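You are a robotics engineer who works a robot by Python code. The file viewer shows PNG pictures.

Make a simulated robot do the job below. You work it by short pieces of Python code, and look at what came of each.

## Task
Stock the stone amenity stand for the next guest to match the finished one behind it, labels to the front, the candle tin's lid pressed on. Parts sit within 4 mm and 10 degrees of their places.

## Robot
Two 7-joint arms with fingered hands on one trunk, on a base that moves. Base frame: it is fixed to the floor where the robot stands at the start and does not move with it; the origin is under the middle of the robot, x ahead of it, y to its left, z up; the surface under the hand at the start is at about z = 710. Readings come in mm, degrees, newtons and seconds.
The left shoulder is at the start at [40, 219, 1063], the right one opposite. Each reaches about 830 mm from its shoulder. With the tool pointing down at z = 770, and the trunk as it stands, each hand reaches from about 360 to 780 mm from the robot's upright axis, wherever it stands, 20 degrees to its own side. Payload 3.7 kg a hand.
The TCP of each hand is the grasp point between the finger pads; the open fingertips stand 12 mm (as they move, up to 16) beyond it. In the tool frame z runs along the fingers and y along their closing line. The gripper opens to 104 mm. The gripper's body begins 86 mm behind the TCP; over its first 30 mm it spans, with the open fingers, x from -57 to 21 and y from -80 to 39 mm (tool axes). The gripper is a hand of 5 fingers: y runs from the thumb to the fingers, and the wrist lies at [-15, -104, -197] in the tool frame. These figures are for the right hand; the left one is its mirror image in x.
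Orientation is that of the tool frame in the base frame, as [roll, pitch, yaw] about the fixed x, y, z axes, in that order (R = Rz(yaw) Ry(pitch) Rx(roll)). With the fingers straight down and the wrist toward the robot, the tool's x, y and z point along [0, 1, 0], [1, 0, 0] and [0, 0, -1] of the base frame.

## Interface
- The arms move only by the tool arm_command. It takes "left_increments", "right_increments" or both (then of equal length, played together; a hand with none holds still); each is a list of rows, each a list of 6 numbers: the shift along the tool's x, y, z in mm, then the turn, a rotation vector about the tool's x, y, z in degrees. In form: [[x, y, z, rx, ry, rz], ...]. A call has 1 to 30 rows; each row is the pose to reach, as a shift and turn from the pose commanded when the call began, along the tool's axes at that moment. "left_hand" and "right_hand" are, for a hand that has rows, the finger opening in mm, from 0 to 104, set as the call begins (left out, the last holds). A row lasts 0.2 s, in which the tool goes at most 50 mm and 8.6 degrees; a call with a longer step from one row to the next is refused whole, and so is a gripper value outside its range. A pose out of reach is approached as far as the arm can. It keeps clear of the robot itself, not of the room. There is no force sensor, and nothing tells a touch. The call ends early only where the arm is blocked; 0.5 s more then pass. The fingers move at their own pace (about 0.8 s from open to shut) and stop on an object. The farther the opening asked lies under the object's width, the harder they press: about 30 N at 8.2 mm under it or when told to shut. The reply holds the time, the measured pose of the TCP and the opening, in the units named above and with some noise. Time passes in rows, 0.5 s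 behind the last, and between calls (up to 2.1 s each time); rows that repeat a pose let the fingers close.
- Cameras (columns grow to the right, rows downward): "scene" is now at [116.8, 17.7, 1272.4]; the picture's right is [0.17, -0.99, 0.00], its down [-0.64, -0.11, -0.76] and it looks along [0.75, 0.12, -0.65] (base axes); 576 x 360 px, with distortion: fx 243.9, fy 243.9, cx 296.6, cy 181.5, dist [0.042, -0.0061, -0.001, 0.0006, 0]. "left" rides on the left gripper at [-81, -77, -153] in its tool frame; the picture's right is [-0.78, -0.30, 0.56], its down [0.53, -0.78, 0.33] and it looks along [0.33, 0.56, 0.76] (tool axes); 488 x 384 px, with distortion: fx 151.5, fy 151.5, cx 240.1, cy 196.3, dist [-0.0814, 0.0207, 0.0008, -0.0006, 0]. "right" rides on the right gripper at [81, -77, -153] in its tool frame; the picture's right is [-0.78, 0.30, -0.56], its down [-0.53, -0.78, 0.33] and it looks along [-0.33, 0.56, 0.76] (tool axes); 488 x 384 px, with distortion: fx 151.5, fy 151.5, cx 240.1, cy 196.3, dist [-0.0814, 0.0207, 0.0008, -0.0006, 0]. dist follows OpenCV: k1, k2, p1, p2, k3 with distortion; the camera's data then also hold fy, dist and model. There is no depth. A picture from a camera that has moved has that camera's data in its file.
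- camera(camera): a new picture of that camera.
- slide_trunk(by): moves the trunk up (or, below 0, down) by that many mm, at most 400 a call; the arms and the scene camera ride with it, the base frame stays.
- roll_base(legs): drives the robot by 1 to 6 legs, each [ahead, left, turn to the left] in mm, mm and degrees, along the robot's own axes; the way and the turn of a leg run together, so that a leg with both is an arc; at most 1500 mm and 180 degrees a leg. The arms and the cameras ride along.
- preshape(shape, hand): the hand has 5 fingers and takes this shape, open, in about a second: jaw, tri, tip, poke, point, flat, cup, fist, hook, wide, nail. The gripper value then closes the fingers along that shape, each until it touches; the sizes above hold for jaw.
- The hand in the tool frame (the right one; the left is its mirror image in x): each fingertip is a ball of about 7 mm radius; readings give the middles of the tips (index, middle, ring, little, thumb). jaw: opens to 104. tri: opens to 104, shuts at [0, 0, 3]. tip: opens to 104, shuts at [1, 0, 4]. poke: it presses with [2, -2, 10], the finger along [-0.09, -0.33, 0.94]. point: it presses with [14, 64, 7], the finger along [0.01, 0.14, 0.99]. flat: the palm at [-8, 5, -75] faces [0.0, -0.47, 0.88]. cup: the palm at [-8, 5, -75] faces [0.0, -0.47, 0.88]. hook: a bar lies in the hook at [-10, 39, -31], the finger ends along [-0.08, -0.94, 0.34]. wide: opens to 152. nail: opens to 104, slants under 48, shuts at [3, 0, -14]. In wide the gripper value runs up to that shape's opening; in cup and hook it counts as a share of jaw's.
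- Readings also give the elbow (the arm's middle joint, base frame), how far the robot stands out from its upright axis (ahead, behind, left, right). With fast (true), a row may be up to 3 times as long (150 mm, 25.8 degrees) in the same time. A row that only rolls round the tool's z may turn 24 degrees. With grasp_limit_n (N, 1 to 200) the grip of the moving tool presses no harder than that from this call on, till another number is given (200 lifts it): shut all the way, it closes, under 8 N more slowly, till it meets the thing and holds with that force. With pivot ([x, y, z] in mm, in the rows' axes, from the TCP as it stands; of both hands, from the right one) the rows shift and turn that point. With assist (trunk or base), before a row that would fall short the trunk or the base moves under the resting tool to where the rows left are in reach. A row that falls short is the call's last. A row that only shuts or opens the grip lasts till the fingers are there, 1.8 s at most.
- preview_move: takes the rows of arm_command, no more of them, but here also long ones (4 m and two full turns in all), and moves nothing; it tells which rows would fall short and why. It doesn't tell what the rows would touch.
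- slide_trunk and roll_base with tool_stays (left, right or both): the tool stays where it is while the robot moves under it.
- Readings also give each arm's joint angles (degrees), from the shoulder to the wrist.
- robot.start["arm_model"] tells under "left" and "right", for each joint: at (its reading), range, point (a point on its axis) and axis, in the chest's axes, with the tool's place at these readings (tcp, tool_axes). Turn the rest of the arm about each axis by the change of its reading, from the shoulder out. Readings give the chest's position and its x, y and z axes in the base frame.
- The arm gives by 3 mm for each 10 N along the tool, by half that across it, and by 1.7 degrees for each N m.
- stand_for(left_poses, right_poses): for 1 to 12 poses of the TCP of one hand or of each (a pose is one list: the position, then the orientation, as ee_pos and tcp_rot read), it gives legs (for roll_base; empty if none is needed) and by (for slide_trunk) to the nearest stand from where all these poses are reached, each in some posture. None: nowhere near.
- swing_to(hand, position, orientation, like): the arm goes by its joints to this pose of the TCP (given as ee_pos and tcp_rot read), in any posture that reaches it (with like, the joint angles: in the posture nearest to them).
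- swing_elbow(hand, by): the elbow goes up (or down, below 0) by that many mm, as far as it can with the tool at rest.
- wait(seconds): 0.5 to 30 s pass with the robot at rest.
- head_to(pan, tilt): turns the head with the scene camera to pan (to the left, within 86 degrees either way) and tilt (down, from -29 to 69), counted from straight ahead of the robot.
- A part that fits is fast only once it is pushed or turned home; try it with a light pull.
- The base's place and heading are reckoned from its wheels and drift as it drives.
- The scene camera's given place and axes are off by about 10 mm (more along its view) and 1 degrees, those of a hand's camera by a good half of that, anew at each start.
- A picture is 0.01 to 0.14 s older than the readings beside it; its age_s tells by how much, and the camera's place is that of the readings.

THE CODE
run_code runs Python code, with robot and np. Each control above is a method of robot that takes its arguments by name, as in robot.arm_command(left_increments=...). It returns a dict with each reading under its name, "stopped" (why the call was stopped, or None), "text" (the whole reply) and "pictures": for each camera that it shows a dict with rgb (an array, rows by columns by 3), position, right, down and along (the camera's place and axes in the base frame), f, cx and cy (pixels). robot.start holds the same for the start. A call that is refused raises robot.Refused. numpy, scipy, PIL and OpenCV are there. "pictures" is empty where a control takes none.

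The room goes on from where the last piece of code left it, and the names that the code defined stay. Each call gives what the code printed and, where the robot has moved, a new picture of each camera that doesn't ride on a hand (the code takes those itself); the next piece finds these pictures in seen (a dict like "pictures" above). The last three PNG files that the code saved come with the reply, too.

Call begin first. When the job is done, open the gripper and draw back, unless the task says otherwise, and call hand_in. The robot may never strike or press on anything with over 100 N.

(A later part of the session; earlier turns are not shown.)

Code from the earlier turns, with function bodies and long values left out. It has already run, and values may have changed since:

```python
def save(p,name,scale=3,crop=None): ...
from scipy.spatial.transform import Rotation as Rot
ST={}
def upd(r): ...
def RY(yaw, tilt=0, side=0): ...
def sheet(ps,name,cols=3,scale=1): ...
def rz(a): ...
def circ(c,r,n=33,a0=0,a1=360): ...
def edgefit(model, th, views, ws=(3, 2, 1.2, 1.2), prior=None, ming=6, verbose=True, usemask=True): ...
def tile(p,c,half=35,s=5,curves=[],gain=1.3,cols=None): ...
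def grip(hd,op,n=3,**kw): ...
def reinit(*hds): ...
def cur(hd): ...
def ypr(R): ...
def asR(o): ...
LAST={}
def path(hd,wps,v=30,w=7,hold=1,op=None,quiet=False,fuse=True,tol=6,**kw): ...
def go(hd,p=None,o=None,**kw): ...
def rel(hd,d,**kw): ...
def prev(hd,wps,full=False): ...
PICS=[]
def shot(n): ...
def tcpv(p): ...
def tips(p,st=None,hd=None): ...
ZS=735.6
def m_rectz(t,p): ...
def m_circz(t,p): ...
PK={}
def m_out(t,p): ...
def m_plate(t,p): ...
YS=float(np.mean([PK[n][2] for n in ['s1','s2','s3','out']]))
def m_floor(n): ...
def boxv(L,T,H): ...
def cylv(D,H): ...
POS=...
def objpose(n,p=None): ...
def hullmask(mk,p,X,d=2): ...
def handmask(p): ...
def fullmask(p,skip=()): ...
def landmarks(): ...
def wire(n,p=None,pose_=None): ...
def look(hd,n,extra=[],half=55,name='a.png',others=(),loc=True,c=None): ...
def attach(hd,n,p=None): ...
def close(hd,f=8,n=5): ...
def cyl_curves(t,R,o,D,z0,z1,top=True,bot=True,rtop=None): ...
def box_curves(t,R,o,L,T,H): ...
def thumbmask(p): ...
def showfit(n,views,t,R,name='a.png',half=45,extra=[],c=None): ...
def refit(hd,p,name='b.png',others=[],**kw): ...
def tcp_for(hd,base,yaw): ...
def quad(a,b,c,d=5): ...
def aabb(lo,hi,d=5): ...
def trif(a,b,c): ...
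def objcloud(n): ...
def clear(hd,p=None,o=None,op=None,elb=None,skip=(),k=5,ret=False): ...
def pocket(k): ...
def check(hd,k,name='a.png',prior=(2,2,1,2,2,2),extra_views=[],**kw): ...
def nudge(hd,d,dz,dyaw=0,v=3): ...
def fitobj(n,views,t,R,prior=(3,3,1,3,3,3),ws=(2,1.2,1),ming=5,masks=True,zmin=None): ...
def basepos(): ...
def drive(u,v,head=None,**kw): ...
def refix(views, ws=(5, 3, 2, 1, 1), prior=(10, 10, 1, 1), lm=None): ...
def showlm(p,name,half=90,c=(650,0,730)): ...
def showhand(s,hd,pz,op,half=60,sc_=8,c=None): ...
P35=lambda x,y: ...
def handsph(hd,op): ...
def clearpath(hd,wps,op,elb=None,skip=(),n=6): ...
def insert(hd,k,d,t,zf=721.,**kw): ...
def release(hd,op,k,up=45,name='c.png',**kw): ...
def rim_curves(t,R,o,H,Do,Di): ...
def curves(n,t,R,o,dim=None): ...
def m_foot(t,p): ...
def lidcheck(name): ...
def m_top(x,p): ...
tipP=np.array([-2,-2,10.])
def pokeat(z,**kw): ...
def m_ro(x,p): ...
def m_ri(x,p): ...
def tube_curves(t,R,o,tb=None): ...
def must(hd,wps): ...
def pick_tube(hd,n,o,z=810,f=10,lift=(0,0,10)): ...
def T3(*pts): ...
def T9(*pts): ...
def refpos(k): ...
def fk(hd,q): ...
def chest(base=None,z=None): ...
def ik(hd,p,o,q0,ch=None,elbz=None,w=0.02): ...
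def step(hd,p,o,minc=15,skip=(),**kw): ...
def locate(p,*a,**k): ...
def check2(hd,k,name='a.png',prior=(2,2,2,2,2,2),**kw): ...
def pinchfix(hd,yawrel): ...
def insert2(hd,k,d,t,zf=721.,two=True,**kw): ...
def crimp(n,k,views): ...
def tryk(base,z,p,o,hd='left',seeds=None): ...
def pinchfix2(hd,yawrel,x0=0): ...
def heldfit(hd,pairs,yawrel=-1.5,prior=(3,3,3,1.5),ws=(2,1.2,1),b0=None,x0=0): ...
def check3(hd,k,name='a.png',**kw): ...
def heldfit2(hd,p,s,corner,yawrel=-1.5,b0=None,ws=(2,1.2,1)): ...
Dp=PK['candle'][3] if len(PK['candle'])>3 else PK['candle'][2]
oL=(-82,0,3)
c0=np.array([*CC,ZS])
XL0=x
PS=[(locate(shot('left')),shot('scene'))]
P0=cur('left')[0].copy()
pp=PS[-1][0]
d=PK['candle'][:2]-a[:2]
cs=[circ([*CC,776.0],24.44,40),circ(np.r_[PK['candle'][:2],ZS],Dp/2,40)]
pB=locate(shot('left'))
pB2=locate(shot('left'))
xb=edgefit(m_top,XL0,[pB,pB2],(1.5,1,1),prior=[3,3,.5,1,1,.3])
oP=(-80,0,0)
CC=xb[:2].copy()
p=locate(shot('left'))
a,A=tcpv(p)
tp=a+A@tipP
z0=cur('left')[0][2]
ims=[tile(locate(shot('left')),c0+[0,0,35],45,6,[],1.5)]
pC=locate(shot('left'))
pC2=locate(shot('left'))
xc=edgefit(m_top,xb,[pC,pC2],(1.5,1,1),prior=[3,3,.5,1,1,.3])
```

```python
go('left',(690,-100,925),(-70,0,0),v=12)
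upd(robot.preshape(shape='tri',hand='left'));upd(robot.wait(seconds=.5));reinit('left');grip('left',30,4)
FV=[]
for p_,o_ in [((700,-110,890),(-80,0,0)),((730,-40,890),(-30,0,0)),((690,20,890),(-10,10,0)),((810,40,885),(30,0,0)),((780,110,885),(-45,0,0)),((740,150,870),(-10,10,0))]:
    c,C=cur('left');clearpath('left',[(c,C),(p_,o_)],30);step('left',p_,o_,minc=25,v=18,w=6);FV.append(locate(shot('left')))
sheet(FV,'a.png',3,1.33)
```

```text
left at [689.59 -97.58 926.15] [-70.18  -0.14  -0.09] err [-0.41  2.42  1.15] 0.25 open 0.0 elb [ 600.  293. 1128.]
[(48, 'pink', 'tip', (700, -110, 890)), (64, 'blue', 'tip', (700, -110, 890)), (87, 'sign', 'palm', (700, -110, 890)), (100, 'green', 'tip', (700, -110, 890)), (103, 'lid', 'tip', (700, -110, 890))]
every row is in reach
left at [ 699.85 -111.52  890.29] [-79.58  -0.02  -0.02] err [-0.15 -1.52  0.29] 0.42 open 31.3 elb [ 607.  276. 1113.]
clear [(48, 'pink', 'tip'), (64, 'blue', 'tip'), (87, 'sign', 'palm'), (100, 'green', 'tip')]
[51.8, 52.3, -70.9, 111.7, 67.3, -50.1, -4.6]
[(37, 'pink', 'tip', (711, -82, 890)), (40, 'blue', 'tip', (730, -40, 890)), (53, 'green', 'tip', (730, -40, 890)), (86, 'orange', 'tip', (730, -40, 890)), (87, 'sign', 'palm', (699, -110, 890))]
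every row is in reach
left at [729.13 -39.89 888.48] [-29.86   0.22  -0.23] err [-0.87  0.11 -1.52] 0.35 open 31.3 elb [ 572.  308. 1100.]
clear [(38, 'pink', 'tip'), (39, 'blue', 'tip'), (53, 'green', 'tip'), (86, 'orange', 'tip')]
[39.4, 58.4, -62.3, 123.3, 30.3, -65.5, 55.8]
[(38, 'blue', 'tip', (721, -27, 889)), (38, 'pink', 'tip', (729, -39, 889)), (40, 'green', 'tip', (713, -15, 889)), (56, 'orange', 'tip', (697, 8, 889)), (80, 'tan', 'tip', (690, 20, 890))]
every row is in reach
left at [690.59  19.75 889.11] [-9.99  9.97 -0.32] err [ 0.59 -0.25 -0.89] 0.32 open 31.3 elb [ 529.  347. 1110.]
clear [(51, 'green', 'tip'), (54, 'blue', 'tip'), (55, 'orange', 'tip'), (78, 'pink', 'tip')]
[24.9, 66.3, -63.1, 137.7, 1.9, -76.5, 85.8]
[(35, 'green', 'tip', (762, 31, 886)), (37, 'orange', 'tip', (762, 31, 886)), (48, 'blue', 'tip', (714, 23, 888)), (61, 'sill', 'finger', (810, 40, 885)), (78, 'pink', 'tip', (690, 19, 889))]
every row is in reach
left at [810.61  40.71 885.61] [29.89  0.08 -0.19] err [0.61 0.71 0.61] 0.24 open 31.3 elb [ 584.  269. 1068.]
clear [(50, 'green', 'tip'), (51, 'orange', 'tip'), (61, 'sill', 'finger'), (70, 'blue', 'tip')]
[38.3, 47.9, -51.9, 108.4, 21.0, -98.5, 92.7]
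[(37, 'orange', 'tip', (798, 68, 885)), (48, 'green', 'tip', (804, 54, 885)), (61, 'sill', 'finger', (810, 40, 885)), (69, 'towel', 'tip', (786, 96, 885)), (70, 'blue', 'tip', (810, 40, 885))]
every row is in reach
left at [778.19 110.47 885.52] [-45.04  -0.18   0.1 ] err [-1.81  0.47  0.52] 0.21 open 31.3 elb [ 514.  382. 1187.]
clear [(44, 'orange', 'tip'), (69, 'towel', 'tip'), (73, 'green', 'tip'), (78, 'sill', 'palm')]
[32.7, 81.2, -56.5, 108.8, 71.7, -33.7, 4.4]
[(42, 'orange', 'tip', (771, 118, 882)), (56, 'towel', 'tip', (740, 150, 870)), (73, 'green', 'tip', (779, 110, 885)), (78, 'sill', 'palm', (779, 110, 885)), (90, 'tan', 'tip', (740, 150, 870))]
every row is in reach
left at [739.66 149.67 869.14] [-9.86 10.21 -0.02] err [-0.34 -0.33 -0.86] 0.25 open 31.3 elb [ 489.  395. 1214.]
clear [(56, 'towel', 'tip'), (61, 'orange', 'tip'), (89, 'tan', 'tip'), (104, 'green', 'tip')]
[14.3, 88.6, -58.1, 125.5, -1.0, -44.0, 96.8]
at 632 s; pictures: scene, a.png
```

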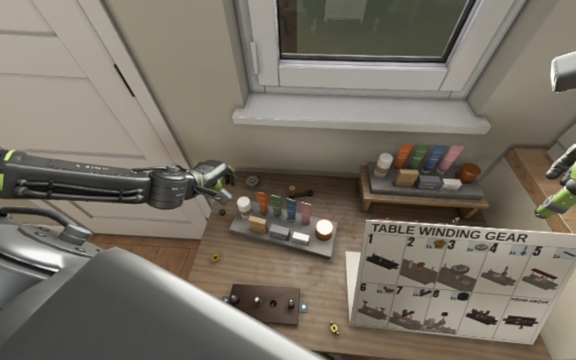

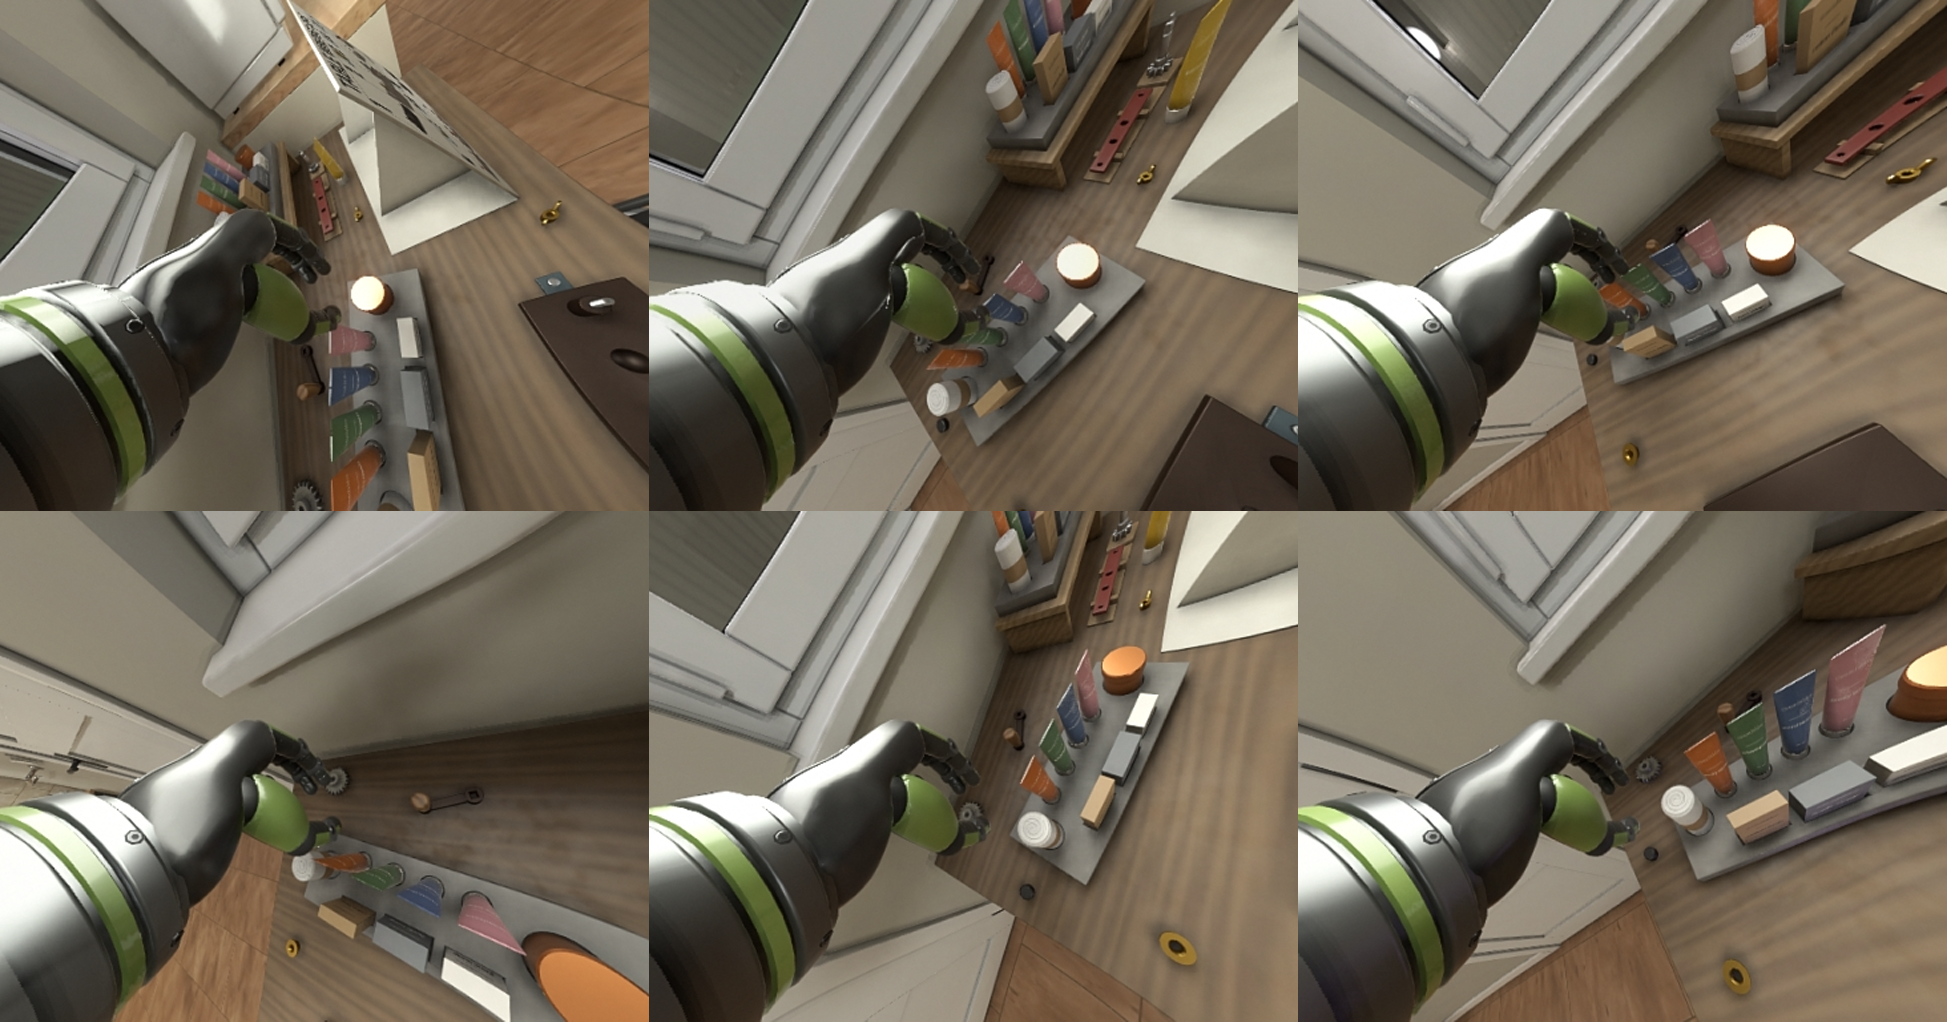

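```python
KEY={'tan':'s1','gray':'s2','white':'s3','towel':'towel','orange':'t1','green':'t2','blue':'t3','pink':'t4','candle':'candle'}
for v in FV: v['mask']=handmask(v)
ims=[]
for n_ in ('tan','gray','white','towel'):
    k_=KEY[n_];t0=np.array([*PK[k_][:2],721.]);t,R=fitobj(n_,FV,t0,rz(YS),prior=(3,3,2,1,1,3),masks=False,ming=4)
    print(n_,'off',(t[:2]-PK[k_][:2]).round(1),'z',t[2].round(1),(Rot.from_matrix(R).as_euler('xyz',degrees=True)-[0,0,YS]).round(1));POS[n_]=(t,R)
    for v in (FV[1],FV[4],FV[5]): ims.append(tile(v,t+[0,0,35],32,5,curves(n_,t,R,v['position']),1.4))
sheet(ims,'a.png',6)
ims=[]
for n_ in ('orange','green','blue','pink'):
    crimp(n_,KEY[n_],FV);t,R=POS[n_]
    for v in (FV[2],FV[3],FV[5]): ims.append(tile(v,t+[0,0,75],40,4,curves(n_,t,R,v['position'])[2:],1.4))
sheet(ims,'b.png',6)
x=edgefit(m_top,xc,FV,(1.5,1,1),prior=[3,3,3,3,3,2]);print('lid',x[:2]-PK['candle'][:2],x[2]-ZS,x[3:5])
upd(robot.wait(seconds=.5))
```

```text
[ 0.02 -0.57 -1.44  0.29  0.08 -0.21] n 300 med 0.141
tan off [-0.1 -0.3] z 719.6 [ 0.3  0.1 -0.2]
[0.55 0.5  0.48 0.   0.15 0.02] n 313 med 0.194
gray off [0.5 0.5] z 721.5 [-0.   0.2  0. ]
[ 0.27 -0.09 -0.17 -0.57 -0.56  0.07] n 281 med 0.198
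white off [ 0.6 -0.4] z 720.8 [-0.5 -0.7  0.1]
[ 0.1  -0.17 -0.21  0.22 -0.56  0.  ] n 129 med 0.185
towel off [0.7 0.1] z 720.8 [ 0.3 -0.5  0. ]
orange off [-0.43  0.33] z 722.5 yaw err -3.0
green off [-0.11  0.12] z 719.8 yaw err -0.4
blue off [ 0.13 -0.04] z 719.9 yaw err -4.4
pink off [-0.71  0.07] z 723.5 yaw err 1.4
[ 696.45 -133.71  776.5    -0.75   -1.61   47.93] n 200 med 0.18
lid [ 0.22 -0.02] 40.8954133673509 [-0.75 -1.61]
at 633 s; pictures: scene, a.png, b.png
```

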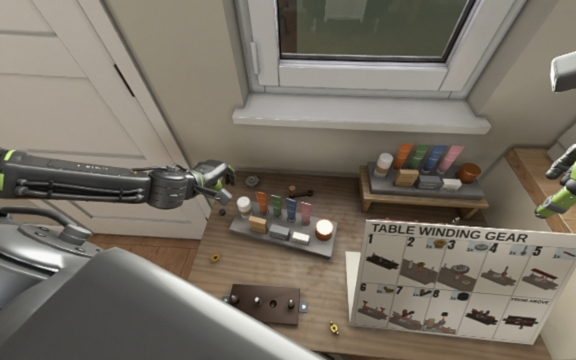

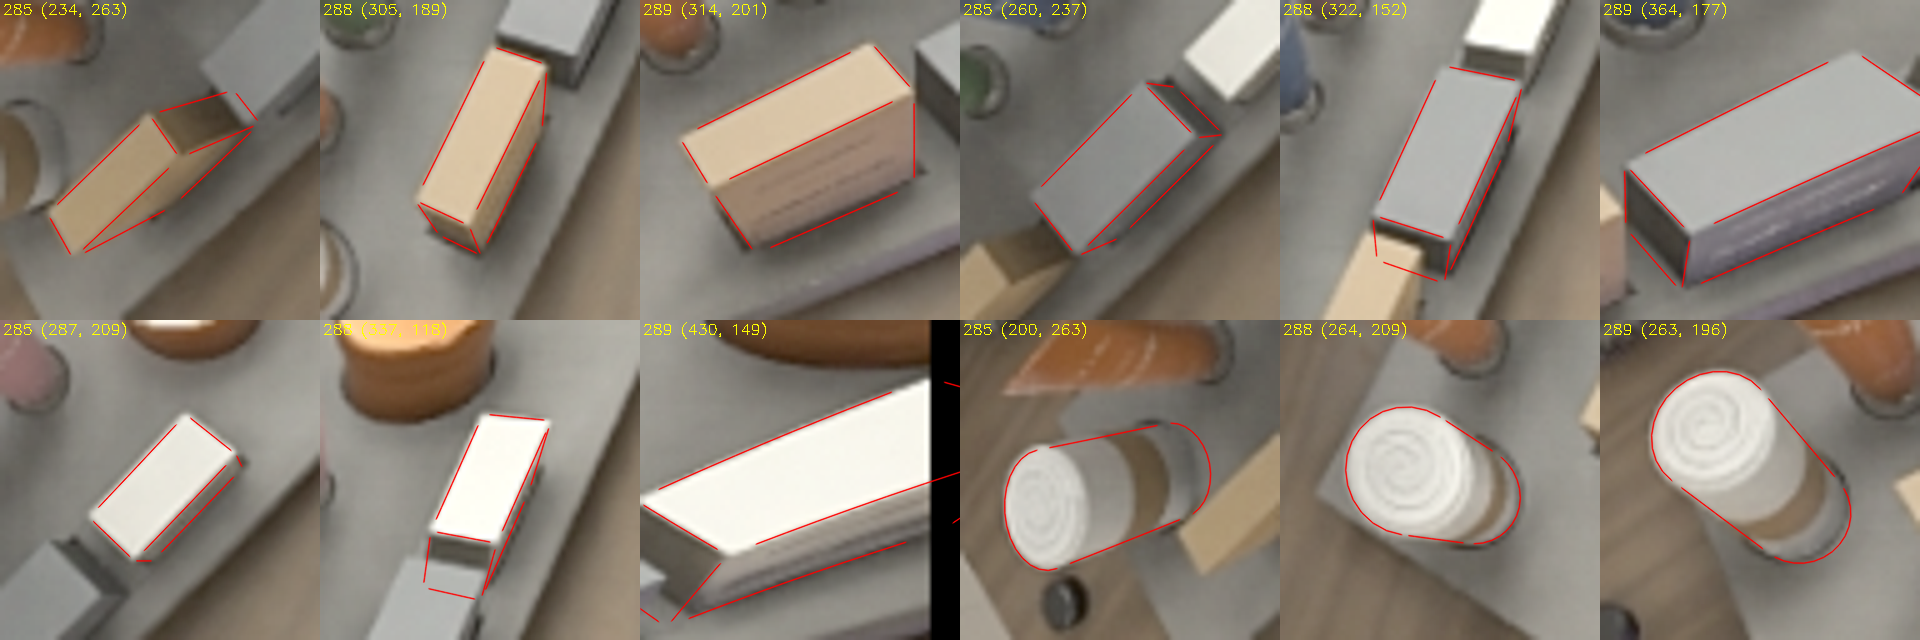

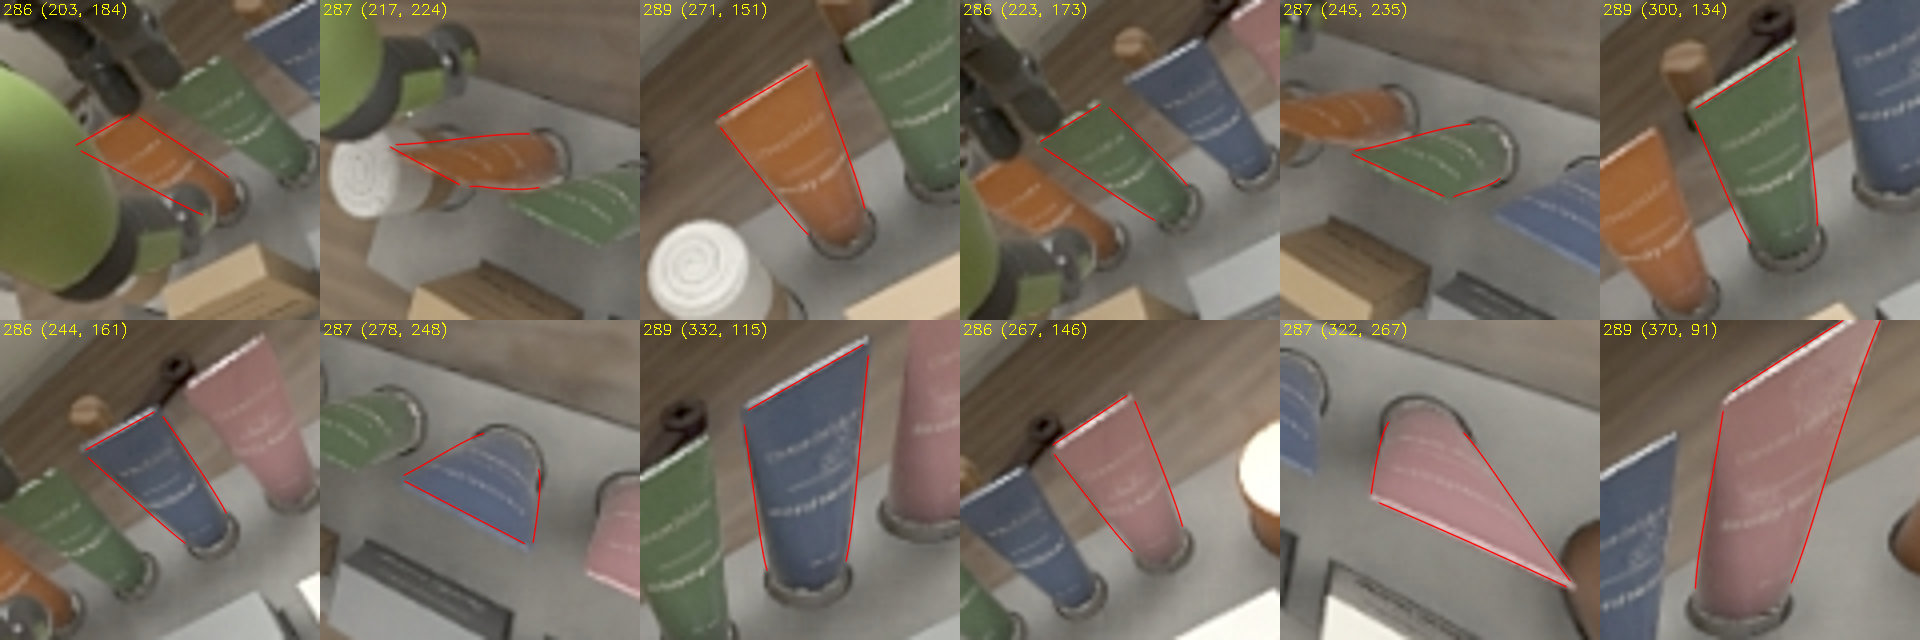

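```python
for n_,y_ in (('orange',-3),('green',-.4),('blue',-4.4),('pink',1.4)): POS[n_]=(np.array([*PK[KEY[n_]][:2],722.]),rz(YS+y_))
c,C=cur('left')
wps=[((700,150,880),(-20,15,0)),((670,110,865),(-25,30,0))]
clearpath('left',[(c,C)]+wps,30)
try:
    must('left',wps)
    path('left',wps,v=15,w=5,hold=2);clear('left');print(ST['left_joint angles'])
    pF=locate(shot('left'));save(pF,'a.png',4,crop=(220,40,488,280))
    s=shot('scene');save(s,'b.png',6,crop=(220,130,500,265))
except RuntimeError as e: print(e)
```

```text
[(56, 'towel', 'tip', (739, 149, 869)), (61, 'orange', 'tip', (739, 149, 869)), (64, 'tan', 'tip', (670, 110, 865)), (88, 'green', 'tip', (670, 110, 865)), (111, 'stand', 'tip', (670, 110, 865))]
every row is in reach
left at [668.97 108.3  864.55] [-24.83  30.08   0.06] err [-1.03 -1.7  -0.45] 0.2 open 31.3 elb [ 483.  401. 1198.]
clear [(64, 'tan', 'tip'), (66, 'towel', 'tip'), (73, 'orange', 'tip'), (87, 'green', 'tip'), (111, 'stand', 'tip')]
[4.3, 86.7, -72.9, 128.4, -61.1, -54.5, 128.4]
at 635 s; pictures: scene, a.png, b.png
```

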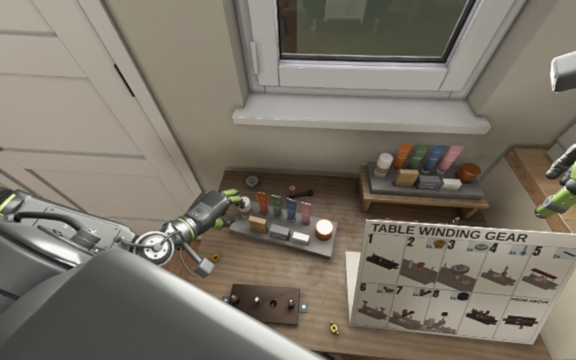

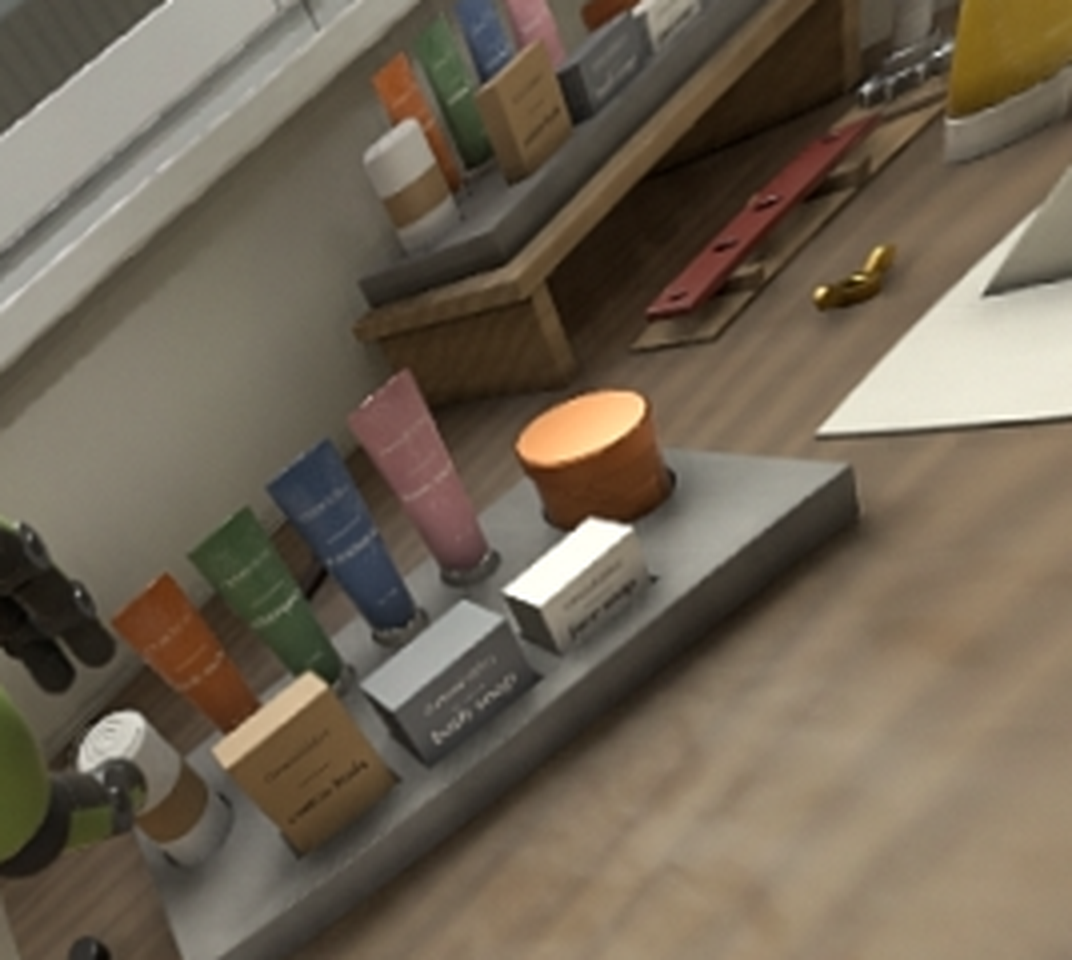

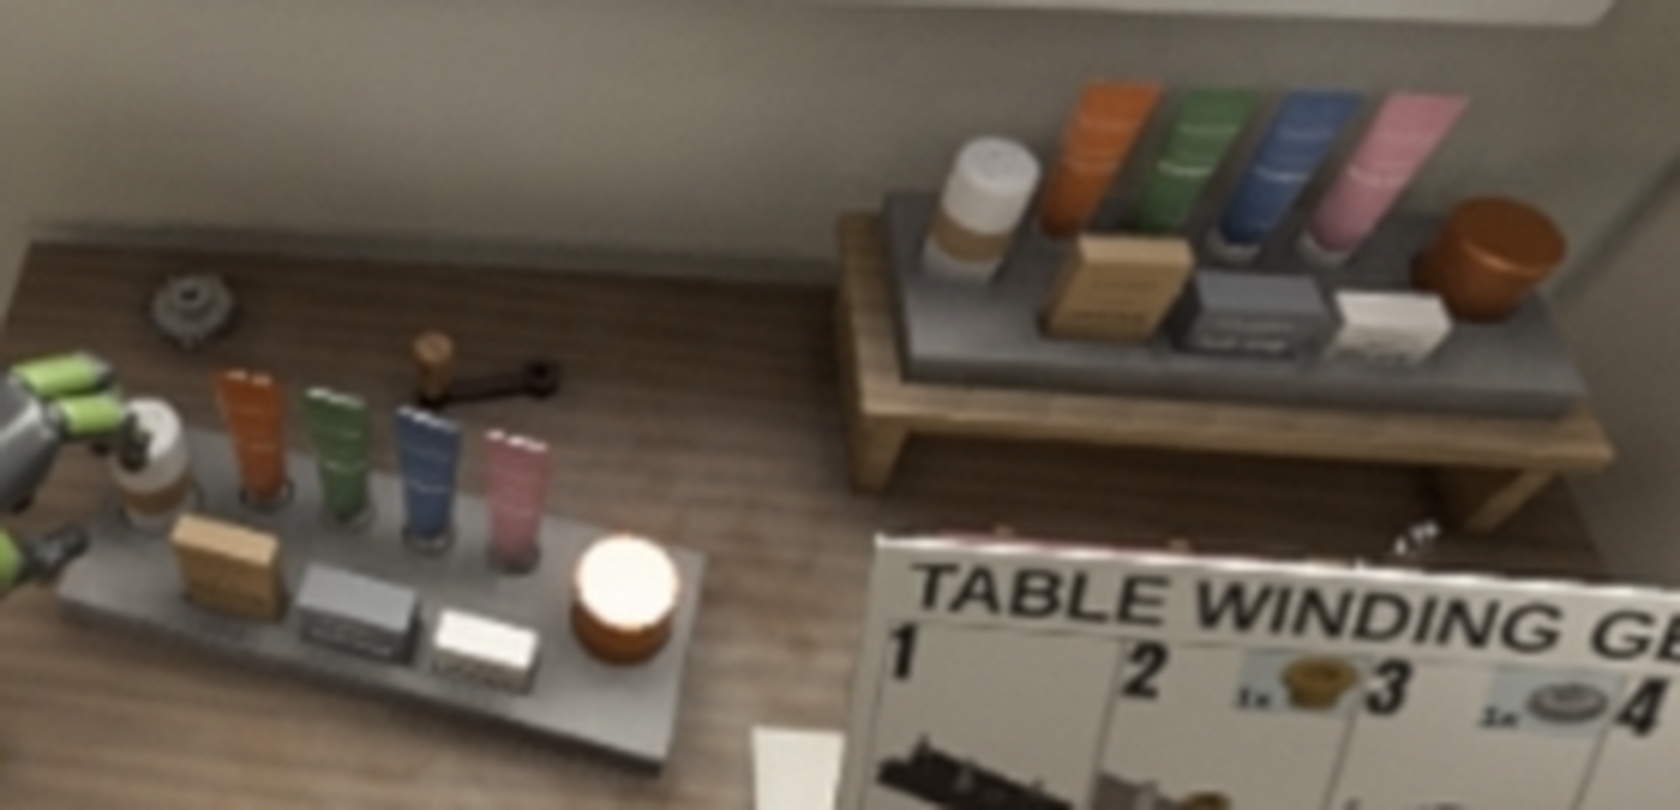

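```python
c,C=cur('left')
wps=[((670,170,920),(-25,20,0)),((690,280,1000),(-20,15,0))]
clearpath('left',[(c,C)]+wps,30);must('left',wps)
path('left',wps,v=20,w=5,hold=2)
grip('left',95,5);grip('right',95,5)
upd(robot.wait(seconds=2))
clear('left');clear('right')
s=shot('scene');save(s,'a.png',5,crop=(190,120,520,345))
s0=[p for p in PICS if p['name']=='scene'][0];save(robot.start['pictures']['scene'],'b.png',3)
```

```text
[(64, 'tan', 'tip', (669, 109, 864)), (66, 'towel', 'tip', (669, 109, 864)), (73, 'orange', 'tip', (669, 109, 864)), (88, 'green', 'tip', (669, 109, 864)), (111, 'stand', 'tip', (669, 109, 864))]
every row is in reach
left at [692.31 278.13 998.78] [-20.06  14.96   0.  ] err [ 2.31 -1.87 -1.22] 0.08 open 31.3 elb [ 319.  402. 1333.]
clear [(194, 'wall', 'finger'), (197, 'sill', 'finger'), (230, 'towel', 'tip'), (238, 'orange', 'tip'), (267, 'tan', 'tip')]
clear [(154, 'sign', 'tip'), (272, 'dish', 'palm'), (296, 'yellow', 'tip'), (312, 'refbox', 'tip'), (318, 'reftubes', 'finger')]
at 644 s; pictures: scene, a.png, b.png
```

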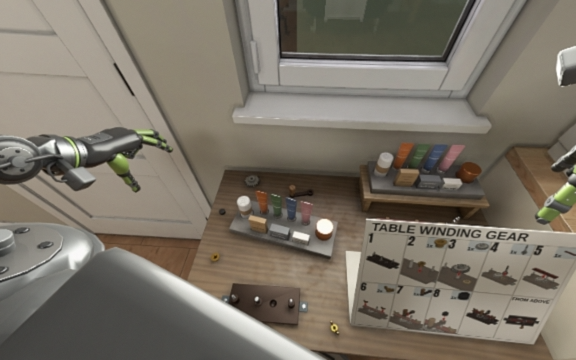

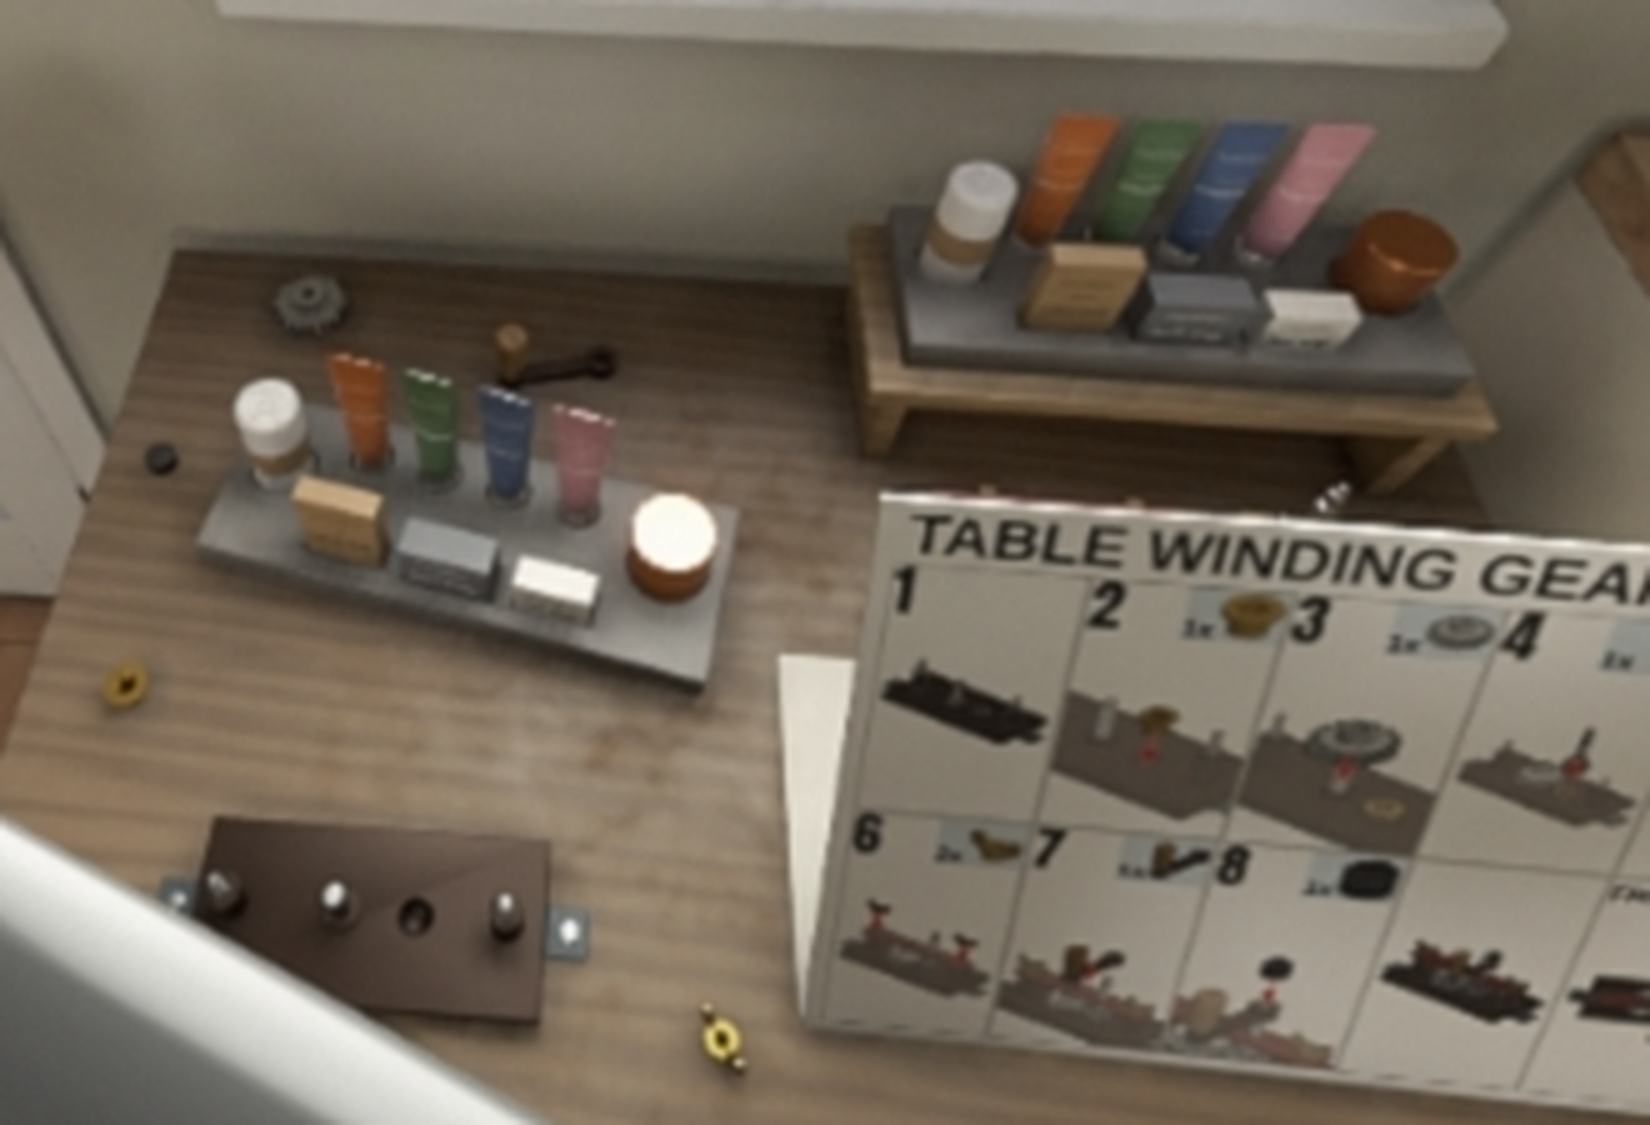

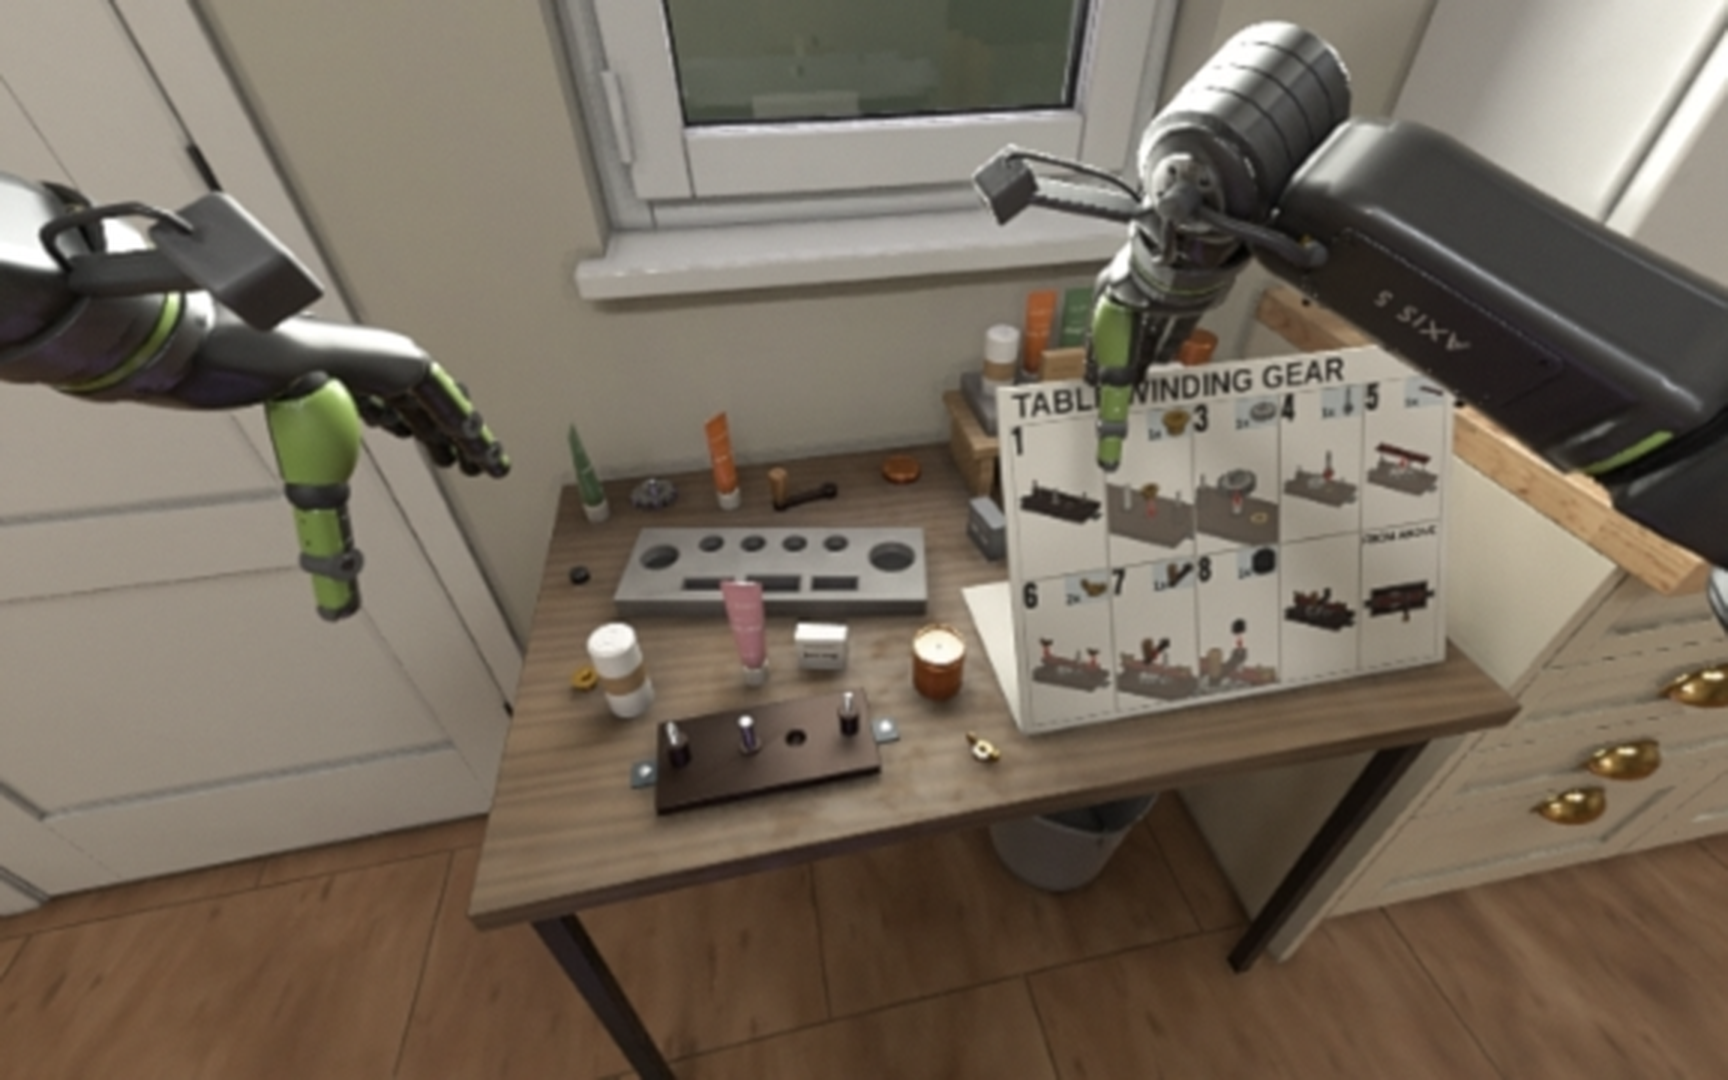

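Request:
hand_in()

```text
Handed in.
```

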